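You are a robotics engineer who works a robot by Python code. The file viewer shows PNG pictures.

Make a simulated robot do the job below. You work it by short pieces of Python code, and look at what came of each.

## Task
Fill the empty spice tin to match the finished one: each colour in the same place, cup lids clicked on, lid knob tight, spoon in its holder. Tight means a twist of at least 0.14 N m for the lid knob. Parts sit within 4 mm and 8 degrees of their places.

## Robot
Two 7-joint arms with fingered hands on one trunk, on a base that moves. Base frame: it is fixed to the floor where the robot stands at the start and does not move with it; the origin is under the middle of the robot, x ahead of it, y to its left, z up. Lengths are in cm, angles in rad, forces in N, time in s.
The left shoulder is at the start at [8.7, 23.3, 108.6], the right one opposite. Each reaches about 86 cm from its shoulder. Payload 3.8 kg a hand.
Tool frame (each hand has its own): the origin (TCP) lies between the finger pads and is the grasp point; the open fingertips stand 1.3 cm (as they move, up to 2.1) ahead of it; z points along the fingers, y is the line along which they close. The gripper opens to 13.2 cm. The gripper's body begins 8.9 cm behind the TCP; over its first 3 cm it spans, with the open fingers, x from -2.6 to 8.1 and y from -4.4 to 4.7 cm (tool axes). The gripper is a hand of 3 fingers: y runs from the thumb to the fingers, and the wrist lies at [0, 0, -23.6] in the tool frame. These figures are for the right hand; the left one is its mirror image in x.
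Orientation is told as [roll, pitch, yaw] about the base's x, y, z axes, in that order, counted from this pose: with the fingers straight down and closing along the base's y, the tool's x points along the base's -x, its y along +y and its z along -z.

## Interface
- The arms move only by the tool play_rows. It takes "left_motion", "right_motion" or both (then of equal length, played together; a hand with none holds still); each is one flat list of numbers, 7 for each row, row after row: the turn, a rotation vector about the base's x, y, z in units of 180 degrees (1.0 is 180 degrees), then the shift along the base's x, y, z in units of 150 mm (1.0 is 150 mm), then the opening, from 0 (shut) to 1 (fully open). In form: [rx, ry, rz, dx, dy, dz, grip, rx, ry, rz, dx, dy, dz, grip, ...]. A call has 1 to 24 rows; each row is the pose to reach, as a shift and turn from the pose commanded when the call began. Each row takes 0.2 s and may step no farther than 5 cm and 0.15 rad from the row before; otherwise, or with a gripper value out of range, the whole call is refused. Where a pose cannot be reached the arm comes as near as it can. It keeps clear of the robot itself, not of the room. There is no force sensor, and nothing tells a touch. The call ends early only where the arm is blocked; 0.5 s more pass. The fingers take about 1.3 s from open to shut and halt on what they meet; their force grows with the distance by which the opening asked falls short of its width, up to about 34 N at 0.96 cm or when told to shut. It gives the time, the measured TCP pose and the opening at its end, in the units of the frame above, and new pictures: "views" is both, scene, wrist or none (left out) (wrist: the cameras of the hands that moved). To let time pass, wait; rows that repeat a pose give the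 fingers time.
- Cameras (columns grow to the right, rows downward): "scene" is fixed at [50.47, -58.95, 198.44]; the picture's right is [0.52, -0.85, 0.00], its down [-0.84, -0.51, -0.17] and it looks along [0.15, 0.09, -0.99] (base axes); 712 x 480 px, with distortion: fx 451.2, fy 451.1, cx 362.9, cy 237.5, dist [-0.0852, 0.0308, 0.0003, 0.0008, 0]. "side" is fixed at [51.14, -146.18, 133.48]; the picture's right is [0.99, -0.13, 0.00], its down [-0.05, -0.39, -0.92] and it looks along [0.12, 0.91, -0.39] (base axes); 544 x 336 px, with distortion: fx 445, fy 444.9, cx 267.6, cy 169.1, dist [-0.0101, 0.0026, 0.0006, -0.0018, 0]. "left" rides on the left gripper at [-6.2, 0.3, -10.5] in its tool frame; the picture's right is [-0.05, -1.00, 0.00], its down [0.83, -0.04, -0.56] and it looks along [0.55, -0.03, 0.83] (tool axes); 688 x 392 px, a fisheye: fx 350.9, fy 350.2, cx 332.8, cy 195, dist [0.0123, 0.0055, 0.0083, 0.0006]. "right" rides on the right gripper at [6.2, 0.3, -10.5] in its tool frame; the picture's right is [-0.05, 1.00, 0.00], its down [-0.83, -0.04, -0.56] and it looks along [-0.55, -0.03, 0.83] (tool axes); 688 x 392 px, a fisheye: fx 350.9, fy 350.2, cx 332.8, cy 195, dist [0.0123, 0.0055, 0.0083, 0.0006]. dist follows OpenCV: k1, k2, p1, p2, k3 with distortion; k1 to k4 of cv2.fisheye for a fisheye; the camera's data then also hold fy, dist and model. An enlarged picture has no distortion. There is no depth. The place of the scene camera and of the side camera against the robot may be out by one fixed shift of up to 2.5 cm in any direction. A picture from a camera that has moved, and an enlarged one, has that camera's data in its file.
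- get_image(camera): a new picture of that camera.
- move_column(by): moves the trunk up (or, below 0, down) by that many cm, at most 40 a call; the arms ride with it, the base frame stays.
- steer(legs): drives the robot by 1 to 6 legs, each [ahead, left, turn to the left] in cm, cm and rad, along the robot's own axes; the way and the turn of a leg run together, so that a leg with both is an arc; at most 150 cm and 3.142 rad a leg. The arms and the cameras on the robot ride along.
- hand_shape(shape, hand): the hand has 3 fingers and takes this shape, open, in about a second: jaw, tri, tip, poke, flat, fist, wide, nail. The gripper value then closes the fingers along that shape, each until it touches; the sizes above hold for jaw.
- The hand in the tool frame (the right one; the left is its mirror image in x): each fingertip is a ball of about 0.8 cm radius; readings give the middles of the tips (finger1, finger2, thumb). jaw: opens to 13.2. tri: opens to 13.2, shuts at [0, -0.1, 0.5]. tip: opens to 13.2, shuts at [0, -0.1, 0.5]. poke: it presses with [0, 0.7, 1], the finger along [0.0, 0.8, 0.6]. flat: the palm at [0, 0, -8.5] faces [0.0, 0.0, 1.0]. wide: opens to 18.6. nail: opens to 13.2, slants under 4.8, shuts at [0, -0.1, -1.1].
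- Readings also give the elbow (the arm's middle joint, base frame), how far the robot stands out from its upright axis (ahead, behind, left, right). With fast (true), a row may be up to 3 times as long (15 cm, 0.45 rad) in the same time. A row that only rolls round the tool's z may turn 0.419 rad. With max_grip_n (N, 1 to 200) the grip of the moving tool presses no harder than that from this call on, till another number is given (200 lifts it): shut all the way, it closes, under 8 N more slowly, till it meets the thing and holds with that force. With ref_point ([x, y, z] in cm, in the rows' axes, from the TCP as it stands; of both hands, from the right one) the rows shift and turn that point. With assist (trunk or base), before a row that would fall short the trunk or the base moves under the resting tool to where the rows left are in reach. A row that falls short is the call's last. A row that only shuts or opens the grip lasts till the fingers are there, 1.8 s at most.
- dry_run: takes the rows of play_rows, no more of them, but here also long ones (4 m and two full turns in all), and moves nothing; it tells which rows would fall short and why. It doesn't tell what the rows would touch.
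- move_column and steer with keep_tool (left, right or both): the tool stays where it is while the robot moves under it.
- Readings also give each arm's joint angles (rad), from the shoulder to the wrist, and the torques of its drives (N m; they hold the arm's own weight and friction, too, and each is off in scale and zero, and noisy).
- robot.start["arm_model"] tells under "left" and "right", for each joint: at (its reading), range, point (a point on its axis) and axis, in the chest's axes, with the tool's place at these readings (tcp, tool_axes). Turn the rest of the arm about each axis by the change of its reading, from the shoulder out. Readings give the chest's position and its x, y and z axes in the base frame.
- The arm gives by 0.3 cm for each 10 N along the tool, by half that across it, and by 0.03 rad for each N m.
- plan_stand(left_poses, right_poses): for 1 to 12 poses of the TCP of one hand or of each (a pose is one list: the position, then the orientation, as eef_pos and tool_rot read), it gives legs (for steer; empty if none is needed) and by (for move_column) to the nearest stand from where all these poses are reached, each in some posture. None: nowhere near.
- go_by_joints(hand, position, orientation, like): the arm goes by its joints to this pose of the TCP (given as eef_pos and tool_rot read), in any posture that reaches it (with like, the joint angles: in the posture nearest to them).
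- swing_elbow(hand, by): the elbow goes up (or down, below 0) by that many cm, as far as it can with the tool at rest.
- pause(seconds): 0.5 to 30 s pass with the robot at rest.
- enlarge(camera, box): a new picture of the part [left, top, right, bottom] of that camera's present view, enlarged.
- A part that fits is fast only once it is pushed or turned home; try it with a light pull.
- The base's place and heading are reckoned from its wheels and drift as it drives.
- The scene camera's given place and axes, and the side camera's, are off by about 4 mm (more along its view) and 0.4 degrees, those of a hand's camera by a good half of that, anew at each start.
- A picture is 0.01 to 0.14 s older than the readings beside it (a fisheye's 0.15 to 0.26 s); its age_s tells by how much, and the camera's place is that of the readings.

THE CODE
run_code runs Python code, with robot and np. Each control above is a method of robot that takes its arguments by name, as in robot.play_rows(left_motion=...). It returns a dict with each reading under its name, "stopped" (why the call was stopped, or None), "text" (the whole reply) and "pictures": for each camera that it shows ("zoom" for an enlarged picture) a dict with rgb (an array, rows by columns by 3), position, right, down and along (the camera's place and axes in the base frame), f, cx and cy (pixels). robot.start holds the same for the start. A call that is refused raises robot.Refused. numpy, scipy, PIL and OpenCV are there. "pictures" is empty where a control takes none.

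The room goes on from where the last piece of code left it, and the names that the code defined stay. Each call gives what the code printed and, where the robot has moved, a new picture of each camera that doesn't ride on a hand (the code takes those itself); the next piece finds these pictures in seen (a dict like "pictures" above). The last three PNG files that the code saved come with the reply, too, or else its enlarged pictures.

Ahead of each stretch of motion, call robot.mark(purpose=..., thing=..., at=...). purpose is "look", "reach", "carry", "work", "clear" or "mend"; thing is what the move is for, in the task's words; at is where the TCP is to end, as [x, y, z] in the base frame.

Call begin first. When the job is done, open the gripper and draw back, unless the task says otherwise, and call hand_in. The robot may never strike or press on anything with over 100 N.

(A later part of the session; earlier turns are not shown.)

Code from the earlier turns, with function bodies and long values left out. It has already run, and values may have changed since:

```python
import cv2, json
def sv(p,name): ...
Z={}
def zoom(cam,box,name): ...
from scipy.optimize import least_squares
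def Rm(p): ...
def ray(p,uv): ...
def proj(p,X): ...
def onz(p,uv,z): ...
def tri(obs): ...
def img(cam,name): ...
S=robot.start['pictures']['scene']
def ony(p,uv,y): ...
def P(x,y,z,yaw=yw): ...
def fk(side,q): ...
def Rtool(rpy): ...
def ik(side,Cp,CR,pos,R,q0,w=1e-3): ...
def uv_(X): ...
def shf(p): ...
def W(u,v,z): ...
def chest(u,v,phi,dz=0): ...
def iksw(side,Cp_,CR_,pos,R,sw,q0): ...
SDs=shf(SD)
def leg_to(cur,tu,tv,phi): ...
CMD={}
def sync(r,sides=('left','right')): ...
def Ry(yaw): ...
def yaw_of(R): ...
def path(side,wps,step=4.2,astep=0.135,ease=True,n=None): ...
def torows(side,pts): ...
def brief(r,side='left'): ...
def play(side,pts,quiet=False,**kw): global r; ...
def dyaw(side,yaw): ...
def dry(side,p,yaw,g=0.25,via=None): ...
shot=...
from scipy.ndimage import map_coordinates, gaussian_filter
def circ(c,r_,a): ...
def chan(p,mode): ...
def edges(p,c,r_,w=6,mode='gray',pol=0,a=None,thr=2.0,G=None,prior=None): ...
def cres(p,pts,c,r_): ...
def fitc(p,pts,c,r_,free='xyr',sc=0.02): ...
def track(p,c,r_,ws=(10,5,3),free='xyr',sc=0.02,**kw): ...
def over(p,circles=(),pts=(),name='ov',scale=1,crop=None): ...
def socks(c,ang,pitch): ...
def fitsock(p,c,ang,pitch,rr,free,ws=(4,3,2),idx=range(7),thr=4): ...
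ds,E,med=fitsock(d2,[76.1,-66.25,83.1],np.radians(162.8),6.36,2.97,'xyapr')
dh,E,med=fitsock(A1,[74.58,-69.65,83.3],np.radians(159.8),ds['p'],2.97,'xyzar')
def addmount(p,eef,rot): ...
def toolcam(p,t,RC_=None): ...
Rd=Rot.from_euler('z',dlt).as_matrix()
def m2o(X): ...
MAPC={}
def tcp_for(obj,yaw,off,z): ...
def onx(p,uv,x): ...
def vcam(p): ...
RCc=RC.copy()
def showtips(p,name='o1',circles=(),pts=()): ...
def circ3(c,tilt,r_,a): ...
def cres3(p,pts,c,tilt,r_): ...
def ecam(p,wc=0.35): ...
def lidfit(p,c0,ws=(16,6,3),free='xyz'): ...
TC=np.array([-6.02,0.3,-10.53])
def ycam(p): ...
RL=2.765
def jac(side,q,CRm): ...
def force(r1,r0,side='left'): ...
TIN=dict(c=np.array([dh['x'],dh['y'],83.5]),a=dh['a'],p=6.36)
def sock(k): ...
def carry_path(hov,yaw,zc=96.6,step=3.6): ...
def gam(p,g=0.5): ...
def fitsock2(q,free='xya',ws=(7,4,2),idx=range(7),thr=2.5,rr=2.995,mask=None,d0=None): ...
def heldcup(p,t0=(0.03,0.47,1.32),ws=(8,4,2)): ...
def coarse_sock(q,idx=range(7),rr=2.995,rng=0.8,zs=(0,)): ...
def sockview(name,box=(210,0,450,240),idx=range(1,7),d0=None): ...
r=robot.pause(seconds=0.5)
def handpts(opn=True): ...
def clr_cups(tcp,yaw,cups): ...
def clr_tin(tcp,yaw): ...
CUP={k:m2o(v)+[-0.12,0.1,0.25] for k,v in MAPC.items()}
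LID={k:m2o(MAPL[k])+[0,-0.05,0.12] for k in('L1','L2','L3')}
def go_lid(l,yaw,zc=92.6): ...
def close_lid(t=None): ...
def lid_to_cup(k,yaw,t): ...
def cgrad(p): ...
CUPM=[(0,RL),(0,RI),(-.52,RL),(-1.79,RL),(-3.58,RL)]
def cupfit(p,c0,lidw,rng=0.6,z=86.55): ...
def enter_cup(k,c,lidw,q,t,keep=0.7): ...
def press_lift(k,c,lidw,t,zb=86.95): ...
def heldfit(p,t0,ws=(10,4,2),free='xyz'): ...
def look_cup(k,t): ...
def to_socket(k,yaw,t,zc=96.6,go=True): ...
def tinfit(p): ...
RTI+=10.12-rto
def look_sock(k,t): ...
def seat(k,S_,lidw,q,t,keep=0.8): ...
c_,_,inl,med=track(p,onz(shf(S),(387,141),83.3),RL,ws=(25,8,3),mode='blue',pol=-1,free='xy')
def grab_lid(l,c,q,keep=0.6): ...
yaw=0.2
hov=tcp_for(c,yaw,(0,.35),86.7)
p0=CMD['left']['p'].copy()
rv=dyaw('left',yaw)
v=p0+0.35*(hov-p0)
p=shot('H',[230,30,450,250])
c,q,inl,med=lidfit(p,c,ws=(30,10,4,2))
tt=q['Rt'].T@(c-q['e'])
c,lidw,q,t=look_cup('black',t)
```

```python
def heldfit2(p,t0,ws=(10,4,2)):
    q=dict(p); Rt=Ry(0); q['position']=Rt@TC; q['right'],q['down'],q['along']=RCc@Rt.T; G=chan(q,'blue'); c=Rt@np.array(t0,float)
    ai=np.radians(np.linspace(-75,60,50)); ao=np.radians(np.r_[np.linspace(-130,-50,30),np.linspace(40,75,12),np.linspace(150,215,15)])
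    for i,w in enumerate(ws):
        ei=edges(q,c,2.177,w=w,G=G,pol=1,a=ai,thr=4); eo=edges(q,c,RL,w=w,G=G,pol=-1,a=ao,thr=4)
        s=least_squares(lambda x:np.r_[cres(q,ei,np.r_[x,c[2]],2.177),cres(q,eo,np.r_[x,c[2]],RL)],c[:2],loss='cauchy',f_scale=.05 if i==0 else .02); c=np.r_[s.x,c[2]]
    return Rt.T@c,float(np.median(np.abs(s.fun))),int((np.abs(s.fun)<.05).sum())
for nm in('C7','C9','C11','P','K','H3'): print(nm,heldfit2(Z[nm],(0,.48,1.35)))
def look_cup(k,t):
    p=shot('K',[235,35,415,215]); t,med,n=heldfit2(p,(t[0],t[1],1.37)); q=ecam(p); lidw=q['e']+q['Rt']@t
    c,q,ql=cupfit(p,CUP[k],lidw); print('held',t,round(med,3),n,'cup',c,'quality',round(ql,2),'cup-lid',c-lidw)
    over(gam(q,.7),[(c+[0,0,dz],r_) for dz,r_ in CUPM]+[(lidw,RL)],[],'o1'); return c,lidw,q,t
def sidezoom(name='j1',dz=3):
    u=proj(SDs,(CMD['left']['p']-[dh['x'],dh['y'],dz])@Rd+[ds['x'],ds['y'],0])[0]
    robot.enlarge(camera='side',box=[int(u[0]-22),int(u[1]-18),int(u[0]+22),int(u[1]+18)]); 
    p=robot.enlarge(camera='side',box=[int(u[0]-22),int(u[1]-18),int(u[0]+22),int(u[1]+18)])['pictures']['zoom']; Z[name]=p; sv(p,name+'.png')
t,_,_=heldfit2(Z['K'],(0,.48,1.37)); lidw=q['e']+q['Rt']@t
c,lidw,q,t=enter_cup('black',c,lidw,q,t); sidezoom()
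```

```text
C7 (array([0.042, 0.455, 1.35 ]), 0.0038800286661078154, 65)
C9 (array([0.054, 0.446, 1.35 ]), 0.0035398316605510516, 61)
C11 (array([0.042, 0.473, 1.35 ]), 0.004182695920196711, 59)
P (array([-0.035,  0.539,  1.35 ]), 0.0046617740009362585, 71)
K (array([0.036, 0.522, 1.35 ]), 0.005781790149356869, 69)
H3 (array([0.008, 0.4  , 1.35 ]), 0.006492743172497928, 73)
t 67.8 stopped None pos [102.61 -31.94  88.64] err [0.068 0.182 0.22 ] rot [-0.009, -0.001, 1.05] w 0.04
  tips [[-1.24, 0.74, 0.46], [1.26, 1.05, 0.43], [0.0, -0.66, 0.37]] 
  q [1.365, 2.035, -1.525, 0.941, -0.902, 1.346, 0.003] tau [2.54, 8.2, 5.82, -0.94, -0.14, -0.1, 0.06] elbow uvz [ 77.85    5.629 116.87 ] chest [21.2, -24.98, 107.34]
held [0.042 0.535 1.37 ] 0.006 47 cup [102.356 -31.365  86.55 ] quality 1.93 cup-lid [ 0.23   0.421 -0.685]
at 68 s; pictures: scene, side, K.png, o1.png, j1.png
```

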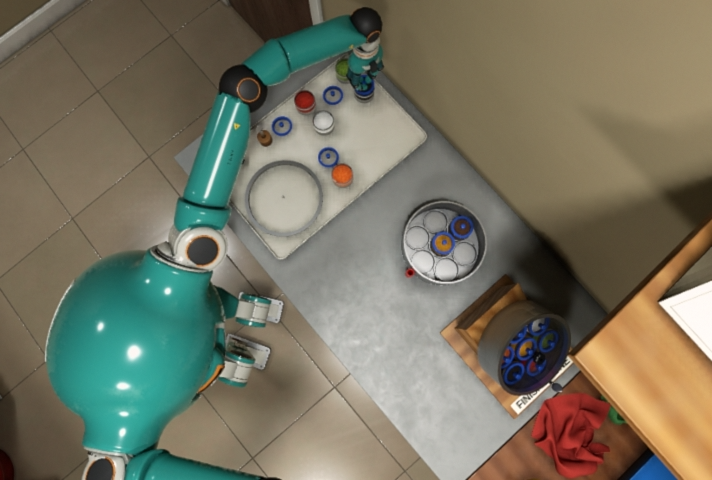

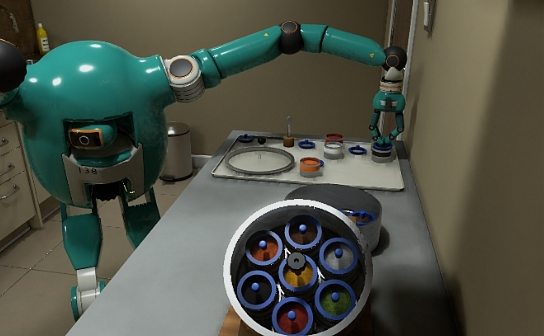

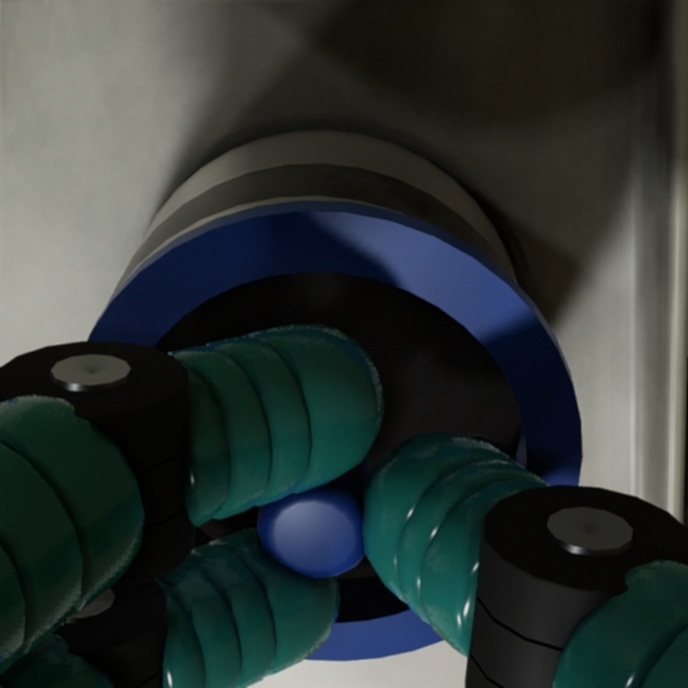

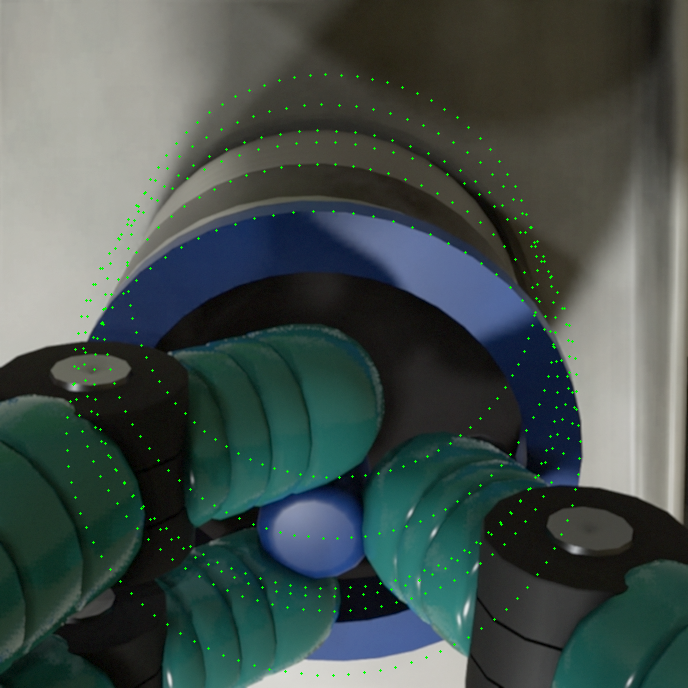

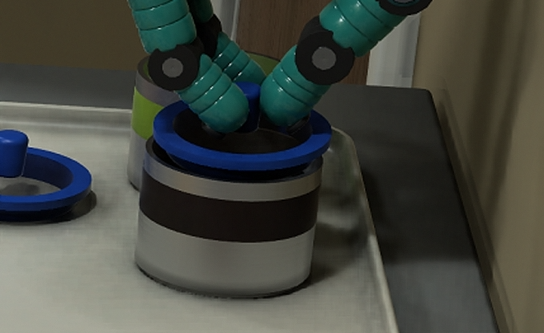

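```python
p=Z['K']; q=ecam(p); lidw=q['e']+q['Rt']@t
c,q,ql=cupfit(p,CUP['black'],lidw,rng=0.3); print(c,ql,'cup-lid',c-lidw,'tool',q['Rt'].T@(c-lidw))
over(gam(q,.7),[(c+[0,0,dz],r_) for dz,r_ in CUPM]+[(lidw,RL),(lidw,2.177)],[],'o1',1.4)
shot('K2',[235,35,415,215]);print(Z['K2']['position'],p['position'])
```

```text
[102.356 -31.627  86.55 ] 1.723150474256009 cup-lid [ 0.23   0.159 -0.685] tool [-0.252 -0.115  0.686]
[105.34 -26.61  99.07] [105.34 -26.61  99.07]
at 68 s; pictures: o1.png, K2.png
```

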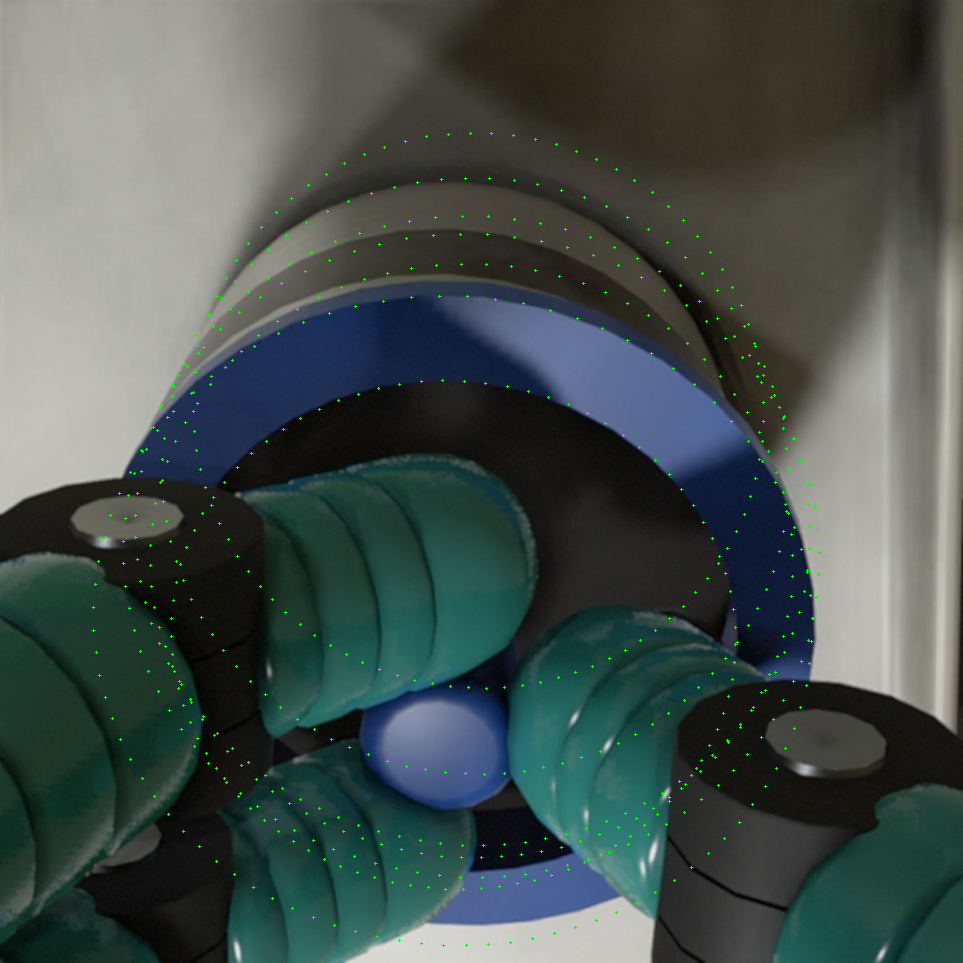

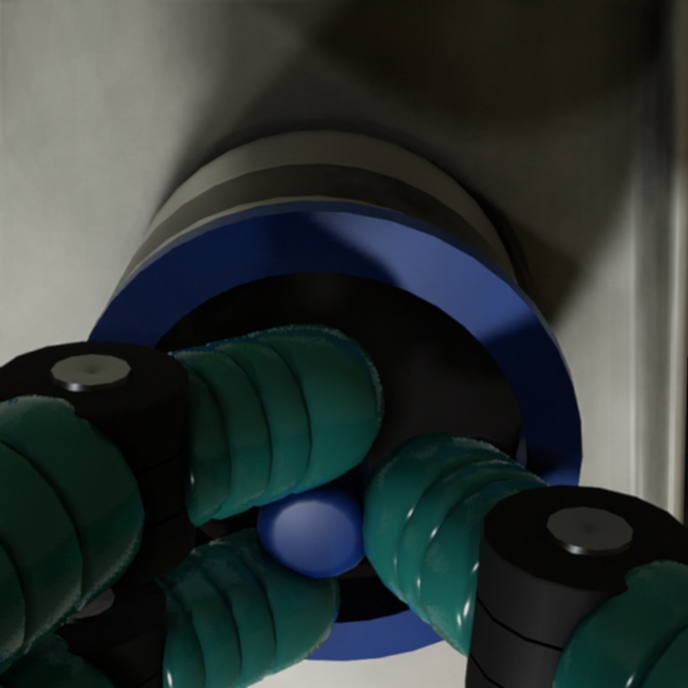

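```python
def cupfit(p,c0,lidw,rng=0.6,z=86.55):
    q=ecam(p); G=cgrad(p); cd=q['position']-c0; a0=np.arctan2(cd[1],cd[0]); a=a0+np.radians(np.linspace(-58,58,40))
    lp=proj(q,circ(lidw-[0,0,.3],RL+.02,np.linspace(0,2*np.pi,60))).astype(np.float32); lp2=proj(q,circ(lidw,RL+.02,np.linspace(0,2*np.pi,60))).astype(np.float32)
    M=np.ones(G[0].shape,np.uint8); cv2.fillConvexPoly(M,cv2.convexHull(np.int32(np.vstack([lp,lp2]))),0); M=cv2.erode(M,np.ones((5,5),np.uint8)).astype(float)
    def score(x,y,h=2.0):
        s=0
        for dz,r_ in CUPM:
            c_=np.array([x,y,z+dz]); P0=proj(q,circ(c_,r_,a)); N=proj(q,circ(c_,r_+.02,a))-P0; N/=np.linalg.norm(N,axis=1)[:,None]
            A_=(P0+h*N).T[::-1];B_=(P0-h*N).T[::-1]; m=map_coordinates(M,P0.T[::-1],order=0)
            g=np.sqrt(sum((map_coordinates(g_,A_,order=1,mode='nearest')-map_coordinates(g_,B_,order=1,mode='nearest'))**2 for g_ in G))
            s+=((np.sqrt(np.minimum(g,40))-3.3)*m).sum()
        return s
    g1=np.arange(-rng,rng+.01,.04); Sx=np.array([[score(c0[0]+dx,c0[1]+dy,3) for dy in g1] for dx in g1]); i,j=np.unravel_index(Sx.argmax(),Sx.shape); x,y=c0[0]+g1[i],c0[1]+g1[j]
    g2=np.arange(-.06,.061,.012); S2=np.array([[score(x+dx,y+dy,2) for dy in g2] for dx in g2]); i,j=np.unravel_index(S2.argmax(),S2.shape)
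    c=np.array([x+g2[i],y+g2[j],z]); return c,q,S2.max()
c,q,ql=cupfit(p,CUP['black'],lidw,rng=0.5); print(c,ql,'cup-lid',c-lidw,'tool',q['Rt'].T@(c-lidw))
PF=np.array([(175,188),(215,155),(265,135),(320,130),(380,140),(440,170),(485,215)],float); PBb=np.array([(160,222),(200,192),(260,169),(320,164),(390,175),(450,205),(490,240)],float)
s=least_squares(lambda x:np.r_[cres(q,PF,np.r_[x,86.55-3.58],RL),cres(q,PBb,np.r_[x,86.55-1.79],RL)],c[:2]); print(s.x,np.round(s.fun,2))
over(gam(q,.7),[(c+[0,0,dz],r_) for dz,r_ in CUPM]+[(lidw,RL),(lidw,2.177)],[],'o1',1.4);
```

```text
[101.932 -31.863  86.55 ] 263.1777837679648 cup-lid [-0.194 -0.077 -0.685] tool [0.164 0.135 0.684]
[101.935 -31.86 ] [-0.01  0.01  0.   -0.02 -0.03 -0.02 -0.02  0.    0.01  0.01 -0.    0.02  0.02  0.04]
at 68 s; pictures: o1.png
```

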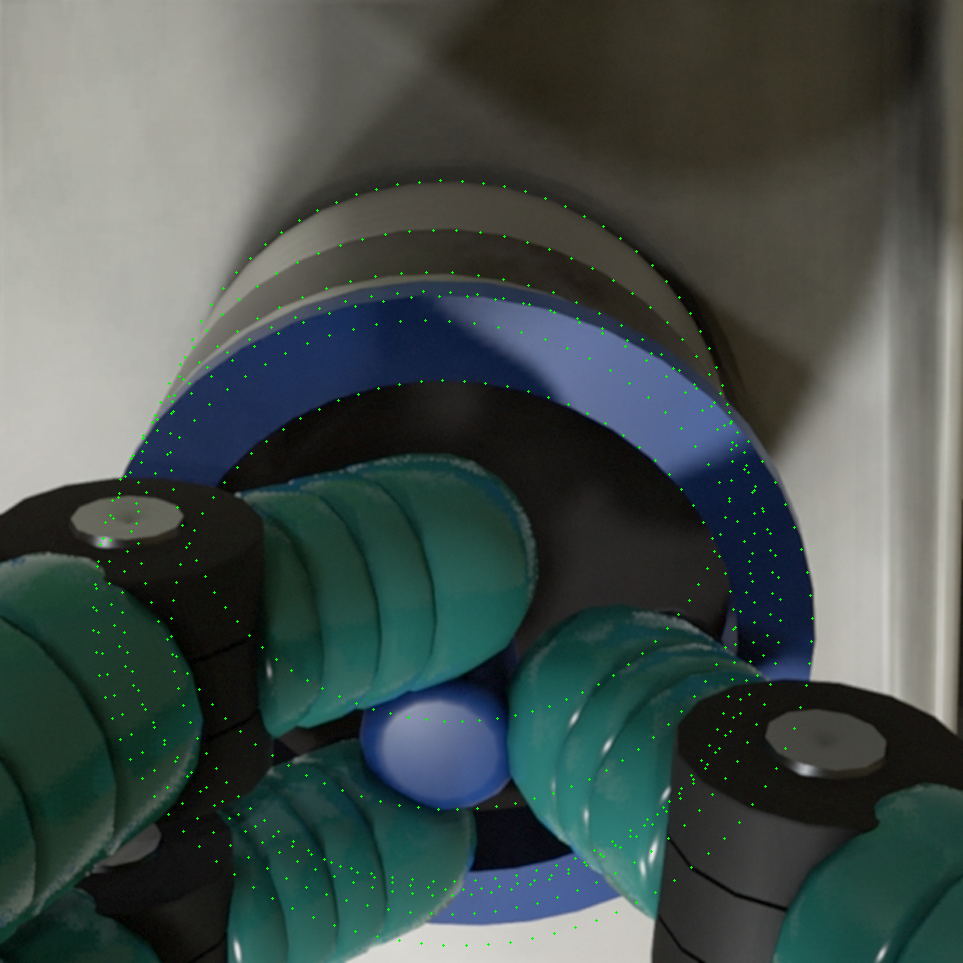

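```python
CUP['black']=c.copy(); p0=CMD['left']['p'].copy(); dxy=np.array([-0.24,-0.10,0])
robot.mark(purpose='carry',thing='cup lid',at=(p0+dxy).tolist())
play('left',[np.r_[p0+dxy*.5+[0,0,.3],0,0,0,0],np.r_[p0+dxy+[0,0,.25],0,0,0,0],np.r_[p0+dxy+[0,0,0.0],0,0,0,0]])
c,lidw,q,t=look_cup('black',t); sidezoom()
```

```text
t 68.9 stopped None pos [102.33 -32.23  88.34] err [ 0.028 -0.008 -0.08 ] rot [-0.001, 0.001, 1.048] w 0.0
  tips [[-1.23, 0.65, 0.46], [1.26, 1.05, 0.43], [0.0, -0.66, 0.37]] 
  q [1.361, 2.039, -1.525, 0.956, -0.901, 1.339, 0.01] tau [2.77, 9.57, 7.05, -2.52, -0.2, 0.0, 0.01] elbow uvz [ 78.189   5.878 116.91 ] chest [21.25, -24.99, 107.33]
held [0.058 0.552 1.37 ] 0.005 60 cup [101.88  -31.959  86.55 ] quality 248.81 cup-lid [ 0.052  0.041 -0.414]
at 69 s; pictures: scene, side, K.png, o1.png, j1.png
```

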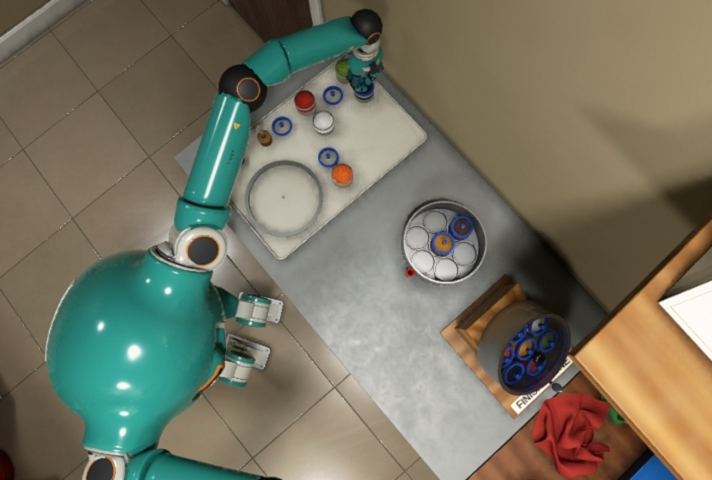

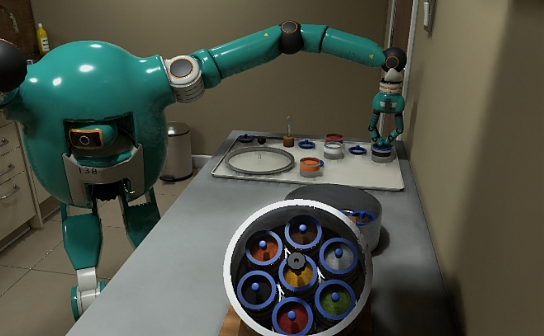

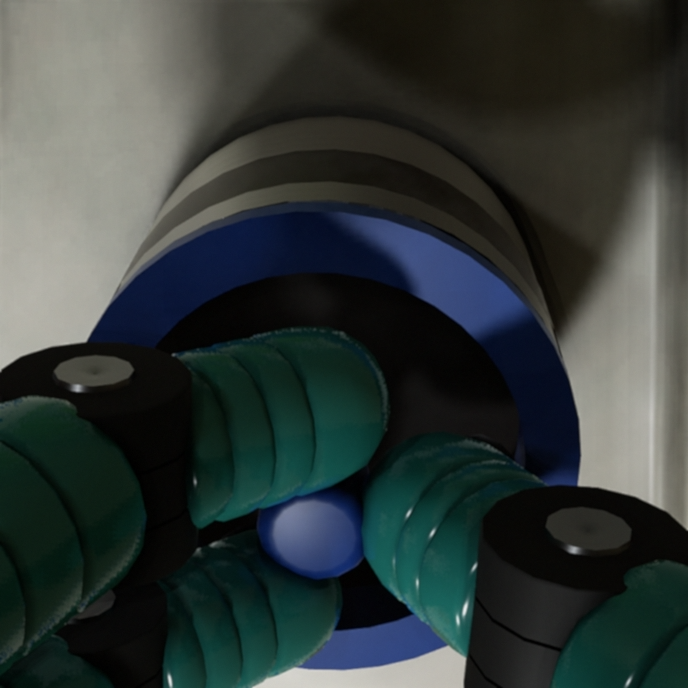

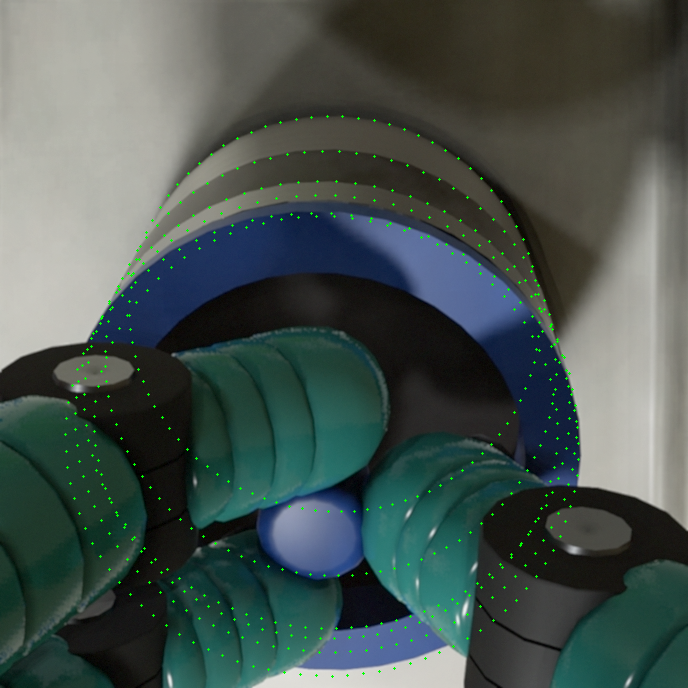

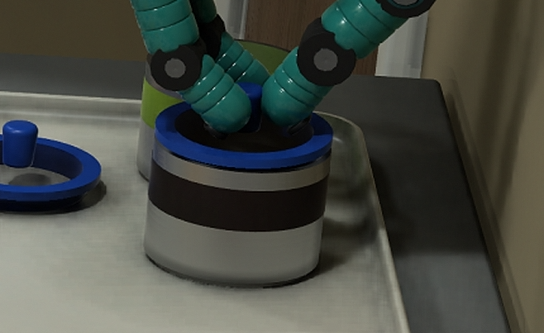

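```python
def press_lift(k,c,lidw,t,zb=86.95):
    p0=CMD['left']['p'].copy(); dxy=(c-lidw)*[1,1,0]*0.5; b=p0+dxy
    robot.mark(purpose='work',thing='cup lid',at=[b[0],b[1],88.15])
    def at(z): x=b.copy(); x[2]=z; return np.r_[x,0,0,0,0]
    play('left',[at(z) for z in (88.1,87.7,87.3,zb,zb,87.6,88.3,88.9,89.3)])
    p=shot('P',[235,35,415,215]); t,med,n=heldfit2(p,(t[0],t[1],1.37)); print('held',t,round(med,3),n); sidezoom(); return t
t=press_lift('black',c,lidw,t)
```

```text
t 71.0 stopped None pos [102.34 -31.92  89.23] err [ 0.012  0.282 -0.07 ] rot [0.001, -0.001, 1.05] w 0.0
  tips [[-1.23, 0.75, 0.48], [1.11, 1.13, 0.61], [0.0, -0.66, 0.37]] 
  q [1.353, 2.047, -1.497, 0.953, -0.913, 1.363, 0.014] tau [3.88, 10.8, 7.1, -2.54, -0.17, -0.04, 0.03] elbow uvz [ 77.837   5.572 117.32 ] chest [21.16, -24.95, 107.35]
held [0.052 0.573 1.37 ] 0.006 66
at 71 s; pictures: scene, side, P.png, j1.png
```

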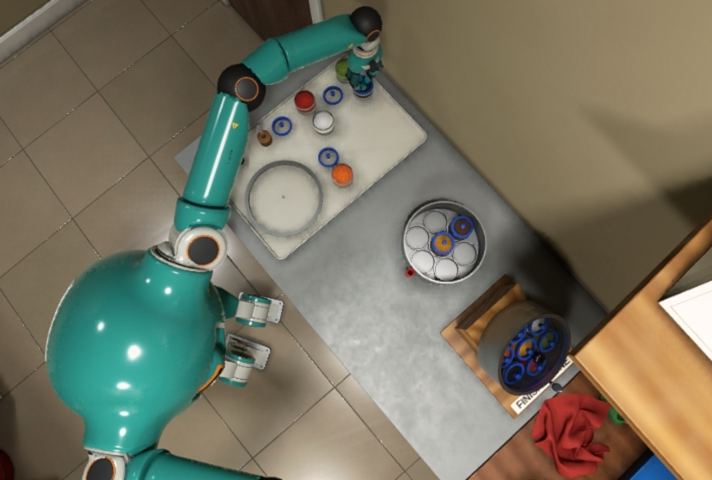

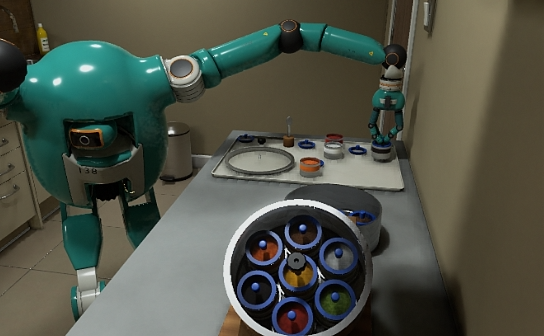

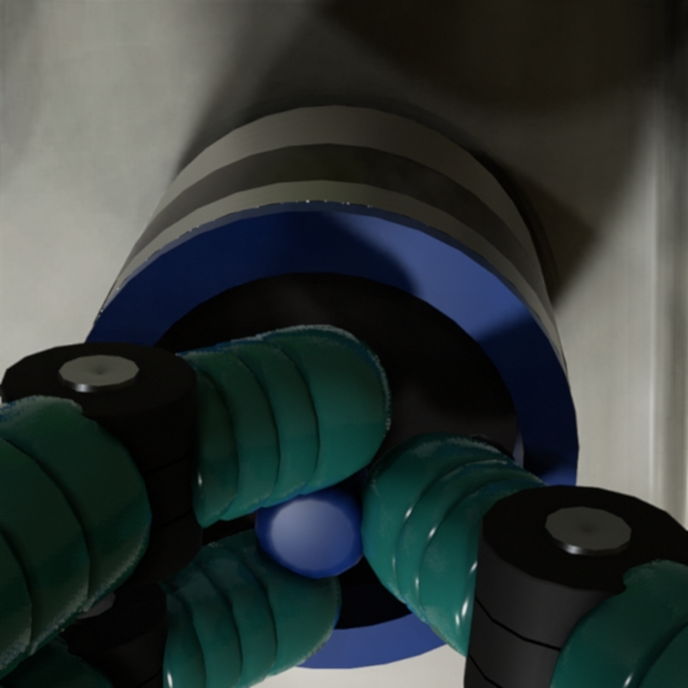

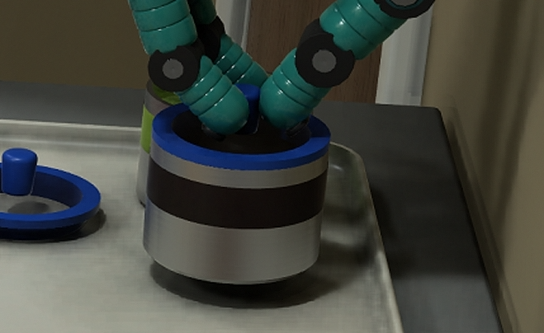

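```python
def look_sock(k,t):
    p=shot('S0'); c_,q,inl=tinfit(p); print('tin by rim',c_,len(inl))
    p=shot('S1',[190,0,470,280]); t,med,n=heldfit2(p,(t[0],t[1],1.37),ws=(7,3,2)); q1=ecam(p); lidw=q1['e']+q1['Rt']@t
    S_=sock(k)+np.r_[c_[:2]-TIN['c'][:2],c_[2]-89.46]; print('held',t,n,'sock-lid',S_-lidw)
    over(gam(q),[(c_,10.12),(c_,RTI)],[inl],'o2',1.0)
    over(gam(q1),[(s_+S_-sock(k),2.995) for s_ in socks(TIN['c'],TIN['a'],TIN['p'])]+[(lidw,RL),(lidw-[0,0,3.86],RL)],[],'o1'); return S_,lidw,q1,t
res=to_socket('black',1.8,t)
```

```text
19 rows every row is in reach
t 75.1 stopped None pos [ 73.55 -63.33  89.86] err [-0.004  0.072 -0.14 ] rot [0.0, 0.0, 1.798] w 0.0
  tips [[-1.23, 0.75, 0.48], [1.11, 1.13, 0.61], [0.0, -0.66, 0.37]] 
  q [1.616, 1.541, -1.0, 1.531, -1.456, 1.644, 1.976] tau [12.27, 6.46, 10.19, 0.99, -0.17, -0.25, -0.08] elbow uvz [ 82.893  -8.186 111.08 ] chest [21.29, -25.02, 107.08]
tin by rim [ 74.011 -69.745  89.416] 73
held [0.053 0.602 1.37 ] 74 sock-lid [-0.047  0.052 -4.787]
at 75 s; pictures: scene, side, S1.png, o2.png, o1.png
```

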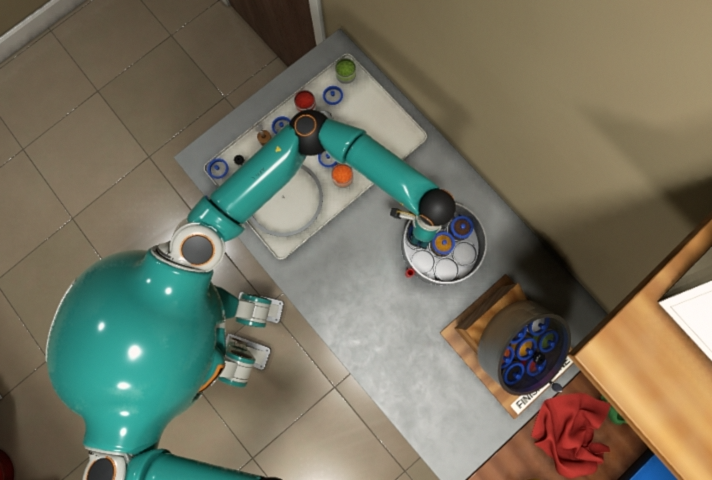

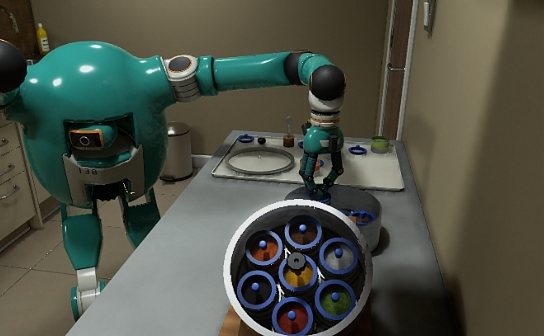

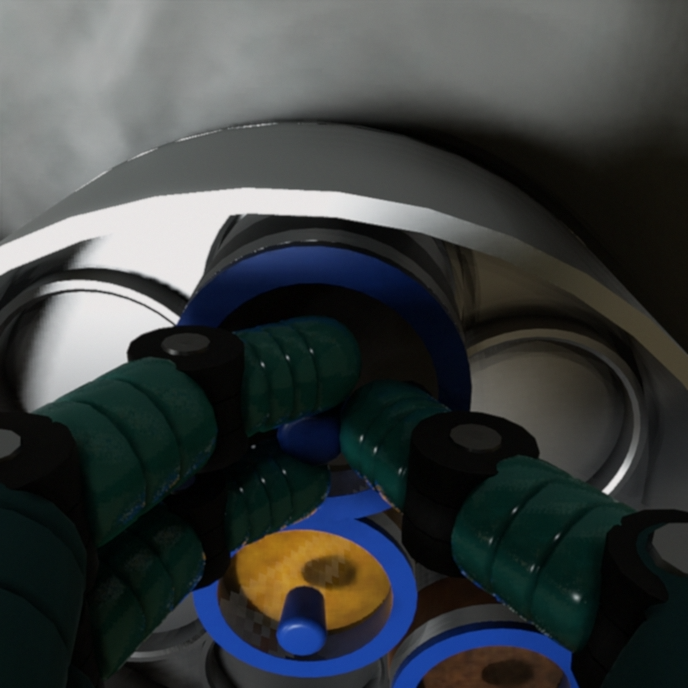

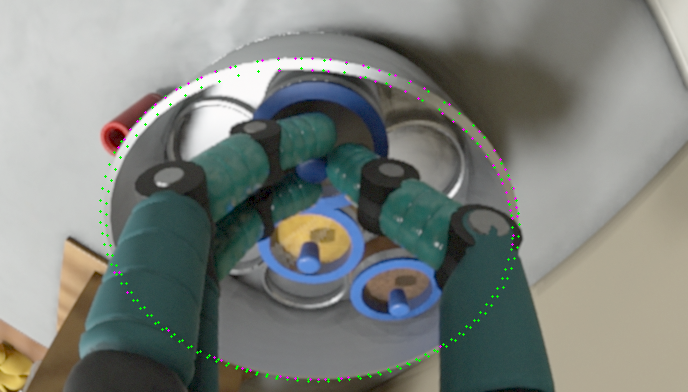

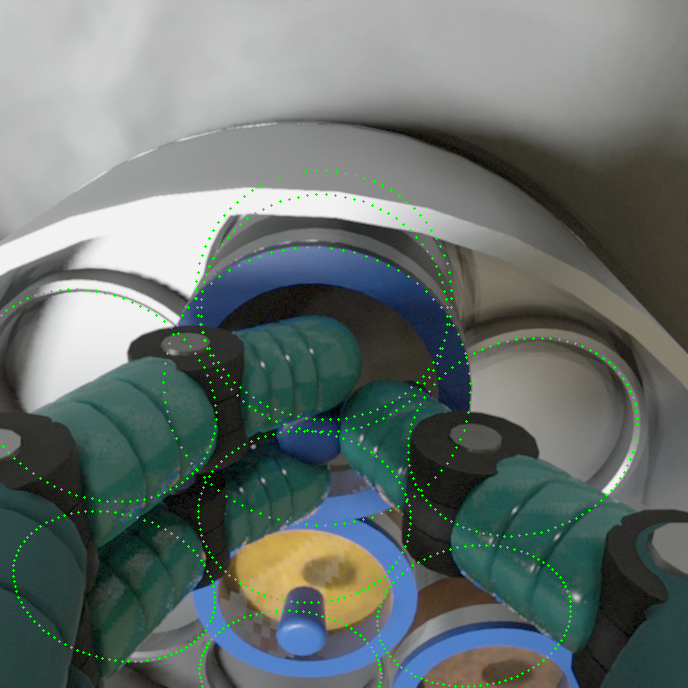

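```python
ok=seat('black',*res)
```

```text
t 76.4 stopped None pos [ 73.55 -63.18  88.26] err [0.044 0.158 0.41 ] rot [0.002, 0.002, 1.795] w 0.0
  tips [[-1.17, 0.57, 0.52], [1.19, 1.05, 0.51], [0.0, -0.66, 0.37]] 
  q [1.583, 1.539, -1.004, 1.543, -1.466, 1.602, 1.979] tau [8.63, 4.46, 6.92, 1.69, -0.01, -0.56, -0.05] elbow uvz [ 82.472  -8.03  110.85 ] chest [21.11, -24.97, 107.3]
F [0.81  1.109 9.813]
t 77.6 stopped None pos [ 73.55 -63.18  88.25] err [ 0.044  0.158 -0.02 ] rot [0.003, -0.002, 1.796] w 2.04
  tips [[-1.13, 1.71, 0.49], [1.17, 1.69, 0.56], [0.04, -1.83, 0.4]] 
  q [1.585, 1.539, -1.004, 1.541, -1.464, 1.607, 1.977] tau [11.43, 5.6, 8.97, 0.52, -0.04, 0.01, 0.04] elbow uvz [ 82.811  -7.971 110.73 ] chest [21.14, -24.96, 107.15]
tin [ 74.033 -69.724  89.418] lid [0.051 0.603 1.222] lid-sock [0.005 0.069 3.397]
at 78 s; pictures: scene, side, S0.png, S1.png, o1.png
```

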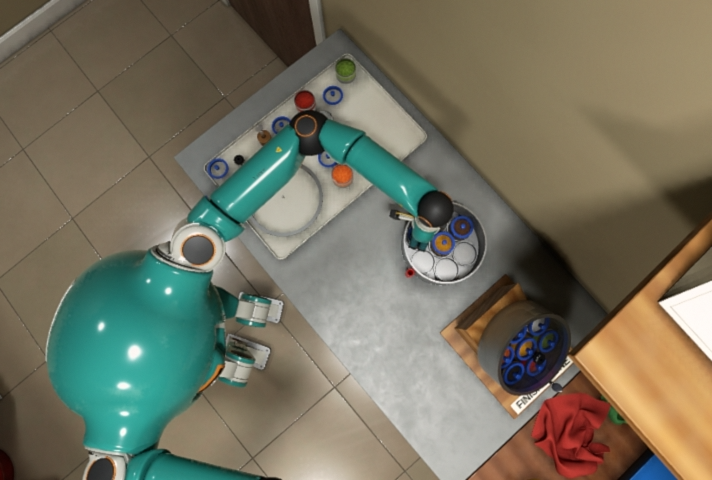

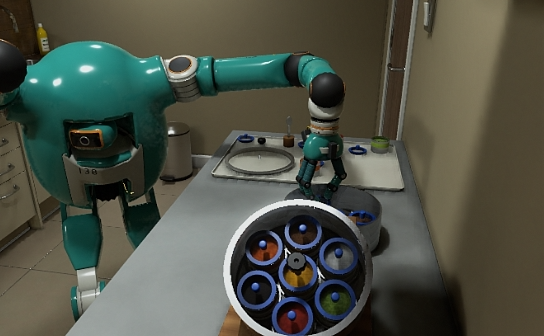

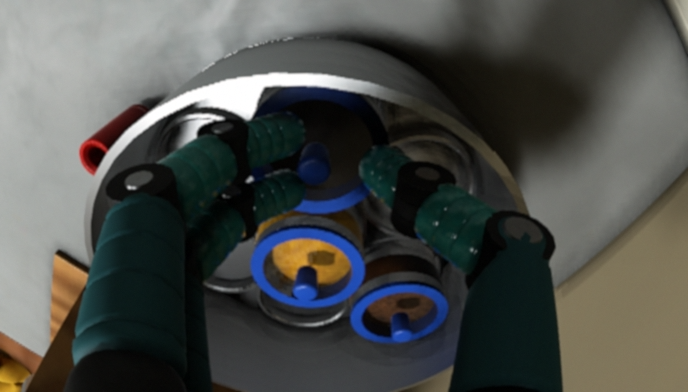

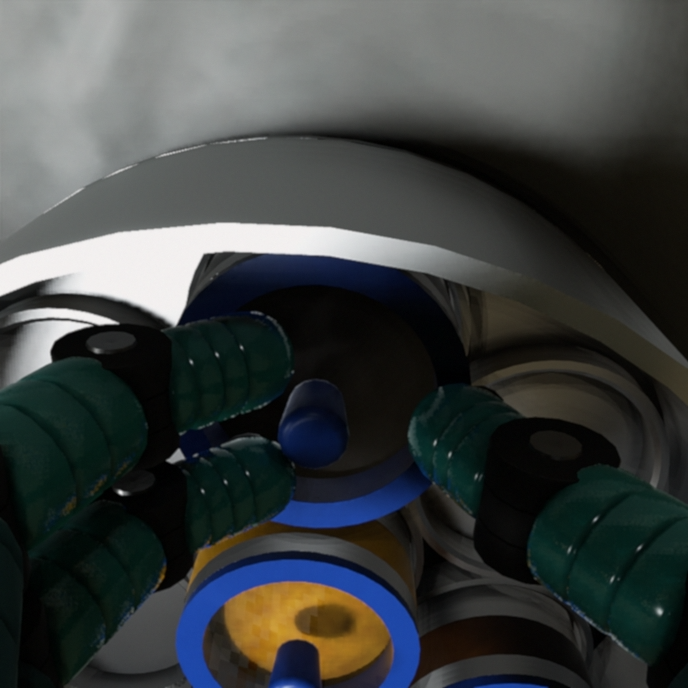

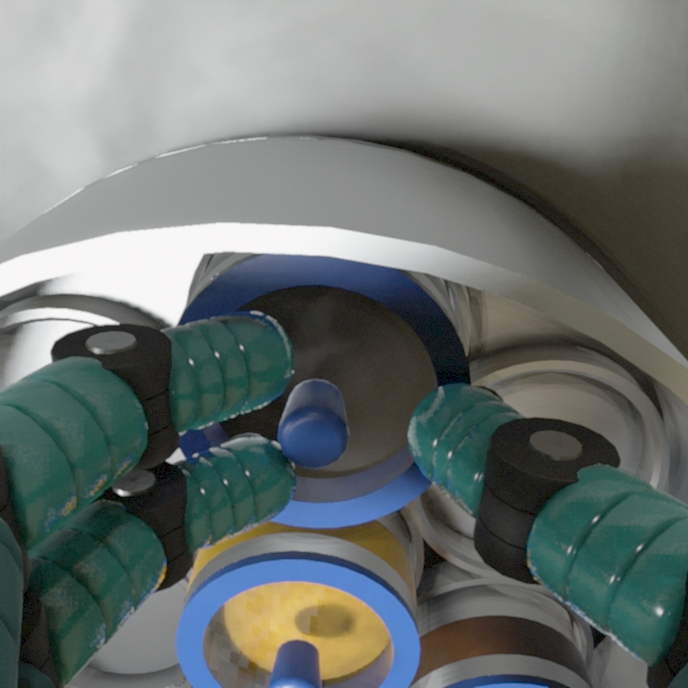

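```python
def go_lid(l,yaw,zc=92.6):
    hov=tcp_for(LID[l],yaw,(0.0,0.35),86.7); p0=CMD['left']['p'].copy(); D=(hov-p0)*[1,1,0]; Ln=np.linalg.norm(D); rv=dyaw('left',yaw)
    def at(s,z): x=p0+D*s; x[2]=z; return x
    w=[(at(0,p0[2]+2.0),rv*0,None),(at(2.5/Ln,zc-0.5),rv*0.1,None),(at(0.5,zc),rv*0.6,None),(at(1-3.0/Ln,91.0),rv,None),(at(1,88.2),rv,None),(hov,rv,None)]
    pts=path('left',w,step=3.8); tx=robot.dry_run(left_motion=torows('left',pts+[np.r_[at(1,84.8),rv,.12]]))['text'].split('\n')[0]; print(len(pts),'rows',tx)
    assert 'every row' in tx
    robot.mark(purpose='reach',thing='cup lid',at=[hov[0],hov[1],84.9]); play('left',pts)
    p=shot('H',[230,30,450,250]); c,q,inl,med=lidfit(p,LID[l],ws=(30,10,4,2)); print('lid',c,round(med,3),len(inl),'tool',q['Rt'].T@(c-q['e']))
    LID[l]=c; return c,q
t=None
c,q=go_lid('L3',0.96)
tt=q['Rt'].T@(c-q['e'])
if np.hypot(tt[0],tt[1]-.33)<0.7 and abs(c[2]-83.4)<.3: t=grab_lid('L3',c,q)
```

```text
11 rows every row is in reach
t 80.3 stopped None pos [ 81.38 -33.08  86.7 ] err [ 0.224 -0.181  0.   ] rot [-0.001, 0.001, 0.959] w 1.62
  tips [[-1.15, 1.65, 0.53], [1.17, 1.58, 0.51], [0.04, -1.7, 0.37]] 
  q [1.447, 2.468, -1.499, 2.051, -1.157, 1.08, 0.585] tau [0.28, 4.98, 8.82, -0.36, -0.23, 0.0, 0.1] elbow uvz [ 68.349  13.241 122.92 ] chest [21.16, -24.97, 107.2]
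lid [ 80.98  -32.598  83.536] 0.007 80 tool [-0.181  0.6    3.128]
t 81.4 stopped None pos [ 81.19 -32.7   84.69] err [ 0.067 -0.025 -0.116] rot [-0.001, 0.001, 0.959] w 1.62
  tips [[-1.15, 1.65, 0.53], [1.17, 1.58, 0.51], [0.04, -1.7, 0.37]] 
  q [1.429, 2.45, -1.545, 2.063, -1.182, 1.016, 0.593] tau [0.11, 5.44, 7.67, -0.96, -0.04, -0.15, 0.0] elbow uvz [ 69.031  12.708 123.11 ] chest [21.15, -24.96, 107.2]
lid tool [-0.031  0.291  1.362] 0.007 68
t 82.5 stopped None pos [ 81.19 -32.68  84.72] err [ 0.067 -0.005 -0.086] rot [0.0, 0.001, 0.961] w 0.21
  tips [[-1.16, 0.73, 0.65], [1.15, 1.12, 0.38], [0.02, -1.0, 0.33]] 
  q [1.429, 2.45, -1.543, 2.063, -1.182, 1.016, 0.593] tau [-0.51, 4.82, 7.97, -0.91, -0.18, -0.16, -0.02] elbow uvz [ 68.506  12.766 123.12 ] chest [21.15, -24.95, 107.2]
held [0.036 0.359 1.3  ] 0.008 65
at 83 s; pictures: scene, side, H.png, H2.png, H3.png
```

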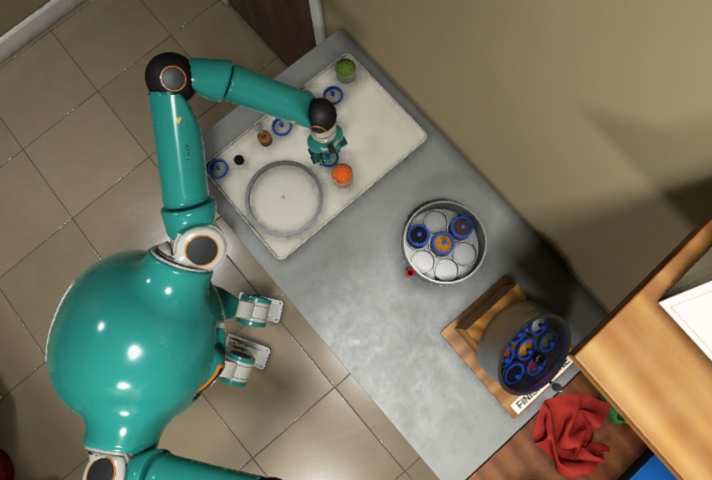

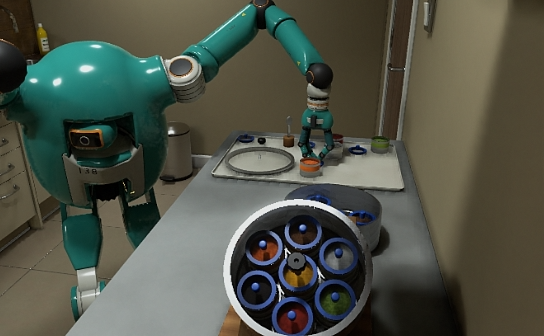

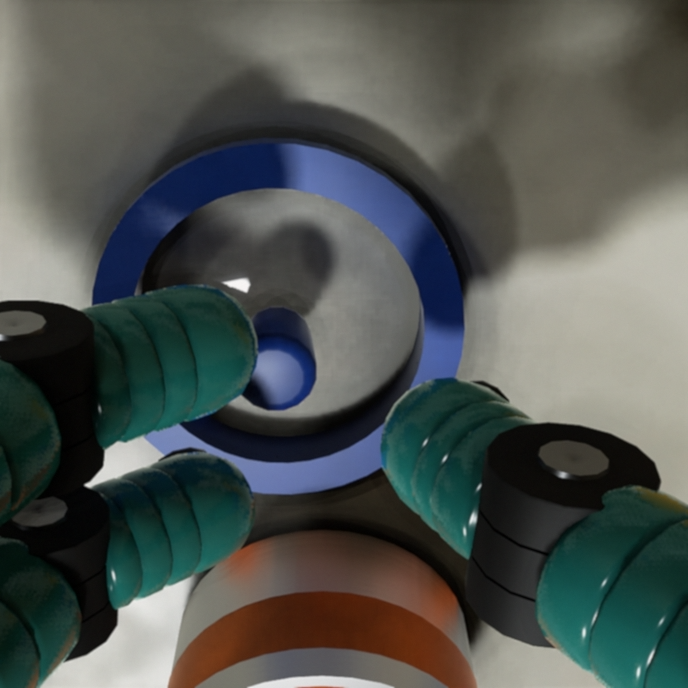

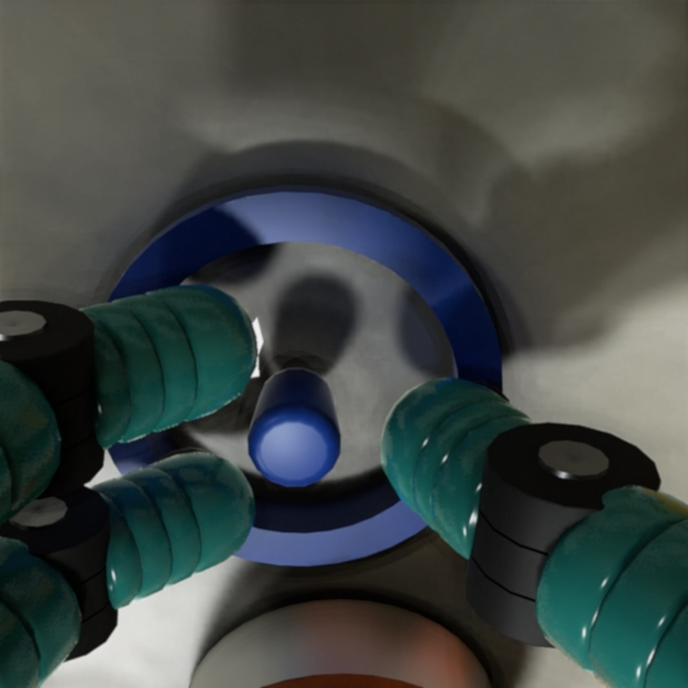

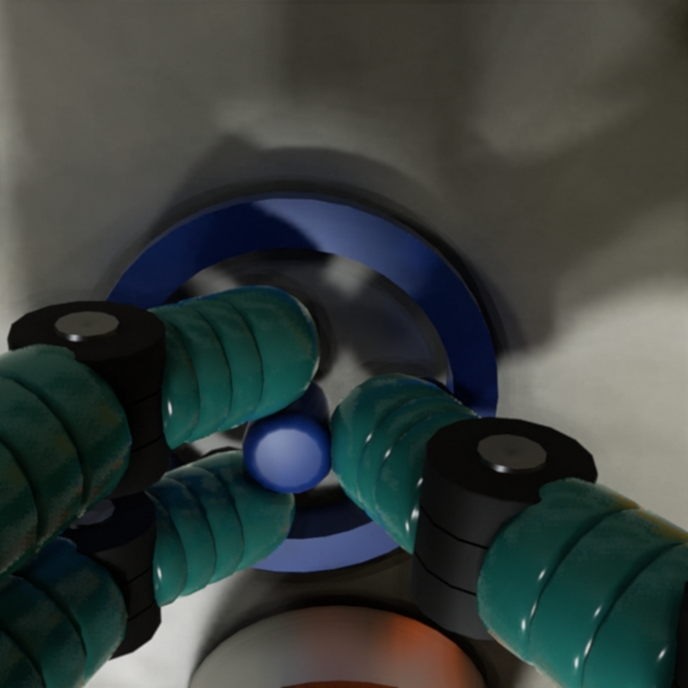

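```python
def lid_to_cup(k,yaw,t):
    p0=CMD['left']['p'].copy(); hov=tcp_for(CUP[k],yaw,(t[0],0.5),90.0); rv=dyaw('left',yaw)
    D=(hov-p0)*[1,1,0]; Ln=np.linalg.norm(D)
    def at(s,z): x=p0+D*s; x[2]=z; return x
    pts=path('left',[(at(0,p0[2]+1.6),rv*0,None),(at(min(.25,1.5/Ln),89.0),rv*.2,None),(at(.6,90.3),rv*.7,None),(hov,rv,None)],step=2.6)
    pts=pts[:-1]+[0.8*pts[-1]+0.2*pts[-2],pts[-1]]
    tx=robot.dry_run(left_motion=torows('left',pts+[np.r_[at(1,87),rv,0]]))['text'].split('\n')[0]; print(len(pts),'rows',tx); assert 'every row' in tx
    robot.mark(purpose='carry',thing='cup lid',at=[hov[0],hov[1],88.15]); play('left',pts)
CUP['white']=m2o(MAPC['white'])+[0.05,0.05,0.25]
lid_to_cup('white',1.2,t); c,lidw,q,t=look_cup('white',t)
```

```text
7 rows every row is in reach
t 84.2 stopped None pos [ 88.8  -26.77  89.94] err [-0.02   0.383 -0.06 ] rot [0.004, 0.003, 1.197] w 0.0
  tips [[-1.28, 0.78, 0.5], [1.21, 1.02, 0.59], [0.02, -0.78, 0.35]] 
  q [1.477, 2.513, -1.587, 1.758, -1.038, 1.192, 0.463] tau [-1.08, 5.48, 8.68, -2.05, -0.24, -0.04, -0.03] elbow uvz [ 67.308  14.192 123.33 ] chest [21.2, -24.96, 107.19]
held [0.02  0.451 1.37 ] 0.005 71 cup [ 88.501 -26.874  86.55 ] quality 242.54 cup-lid [ 0.135 -0.25  -1.991]
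at 84 s; pictures: scene, side, K.png, o1.png
```

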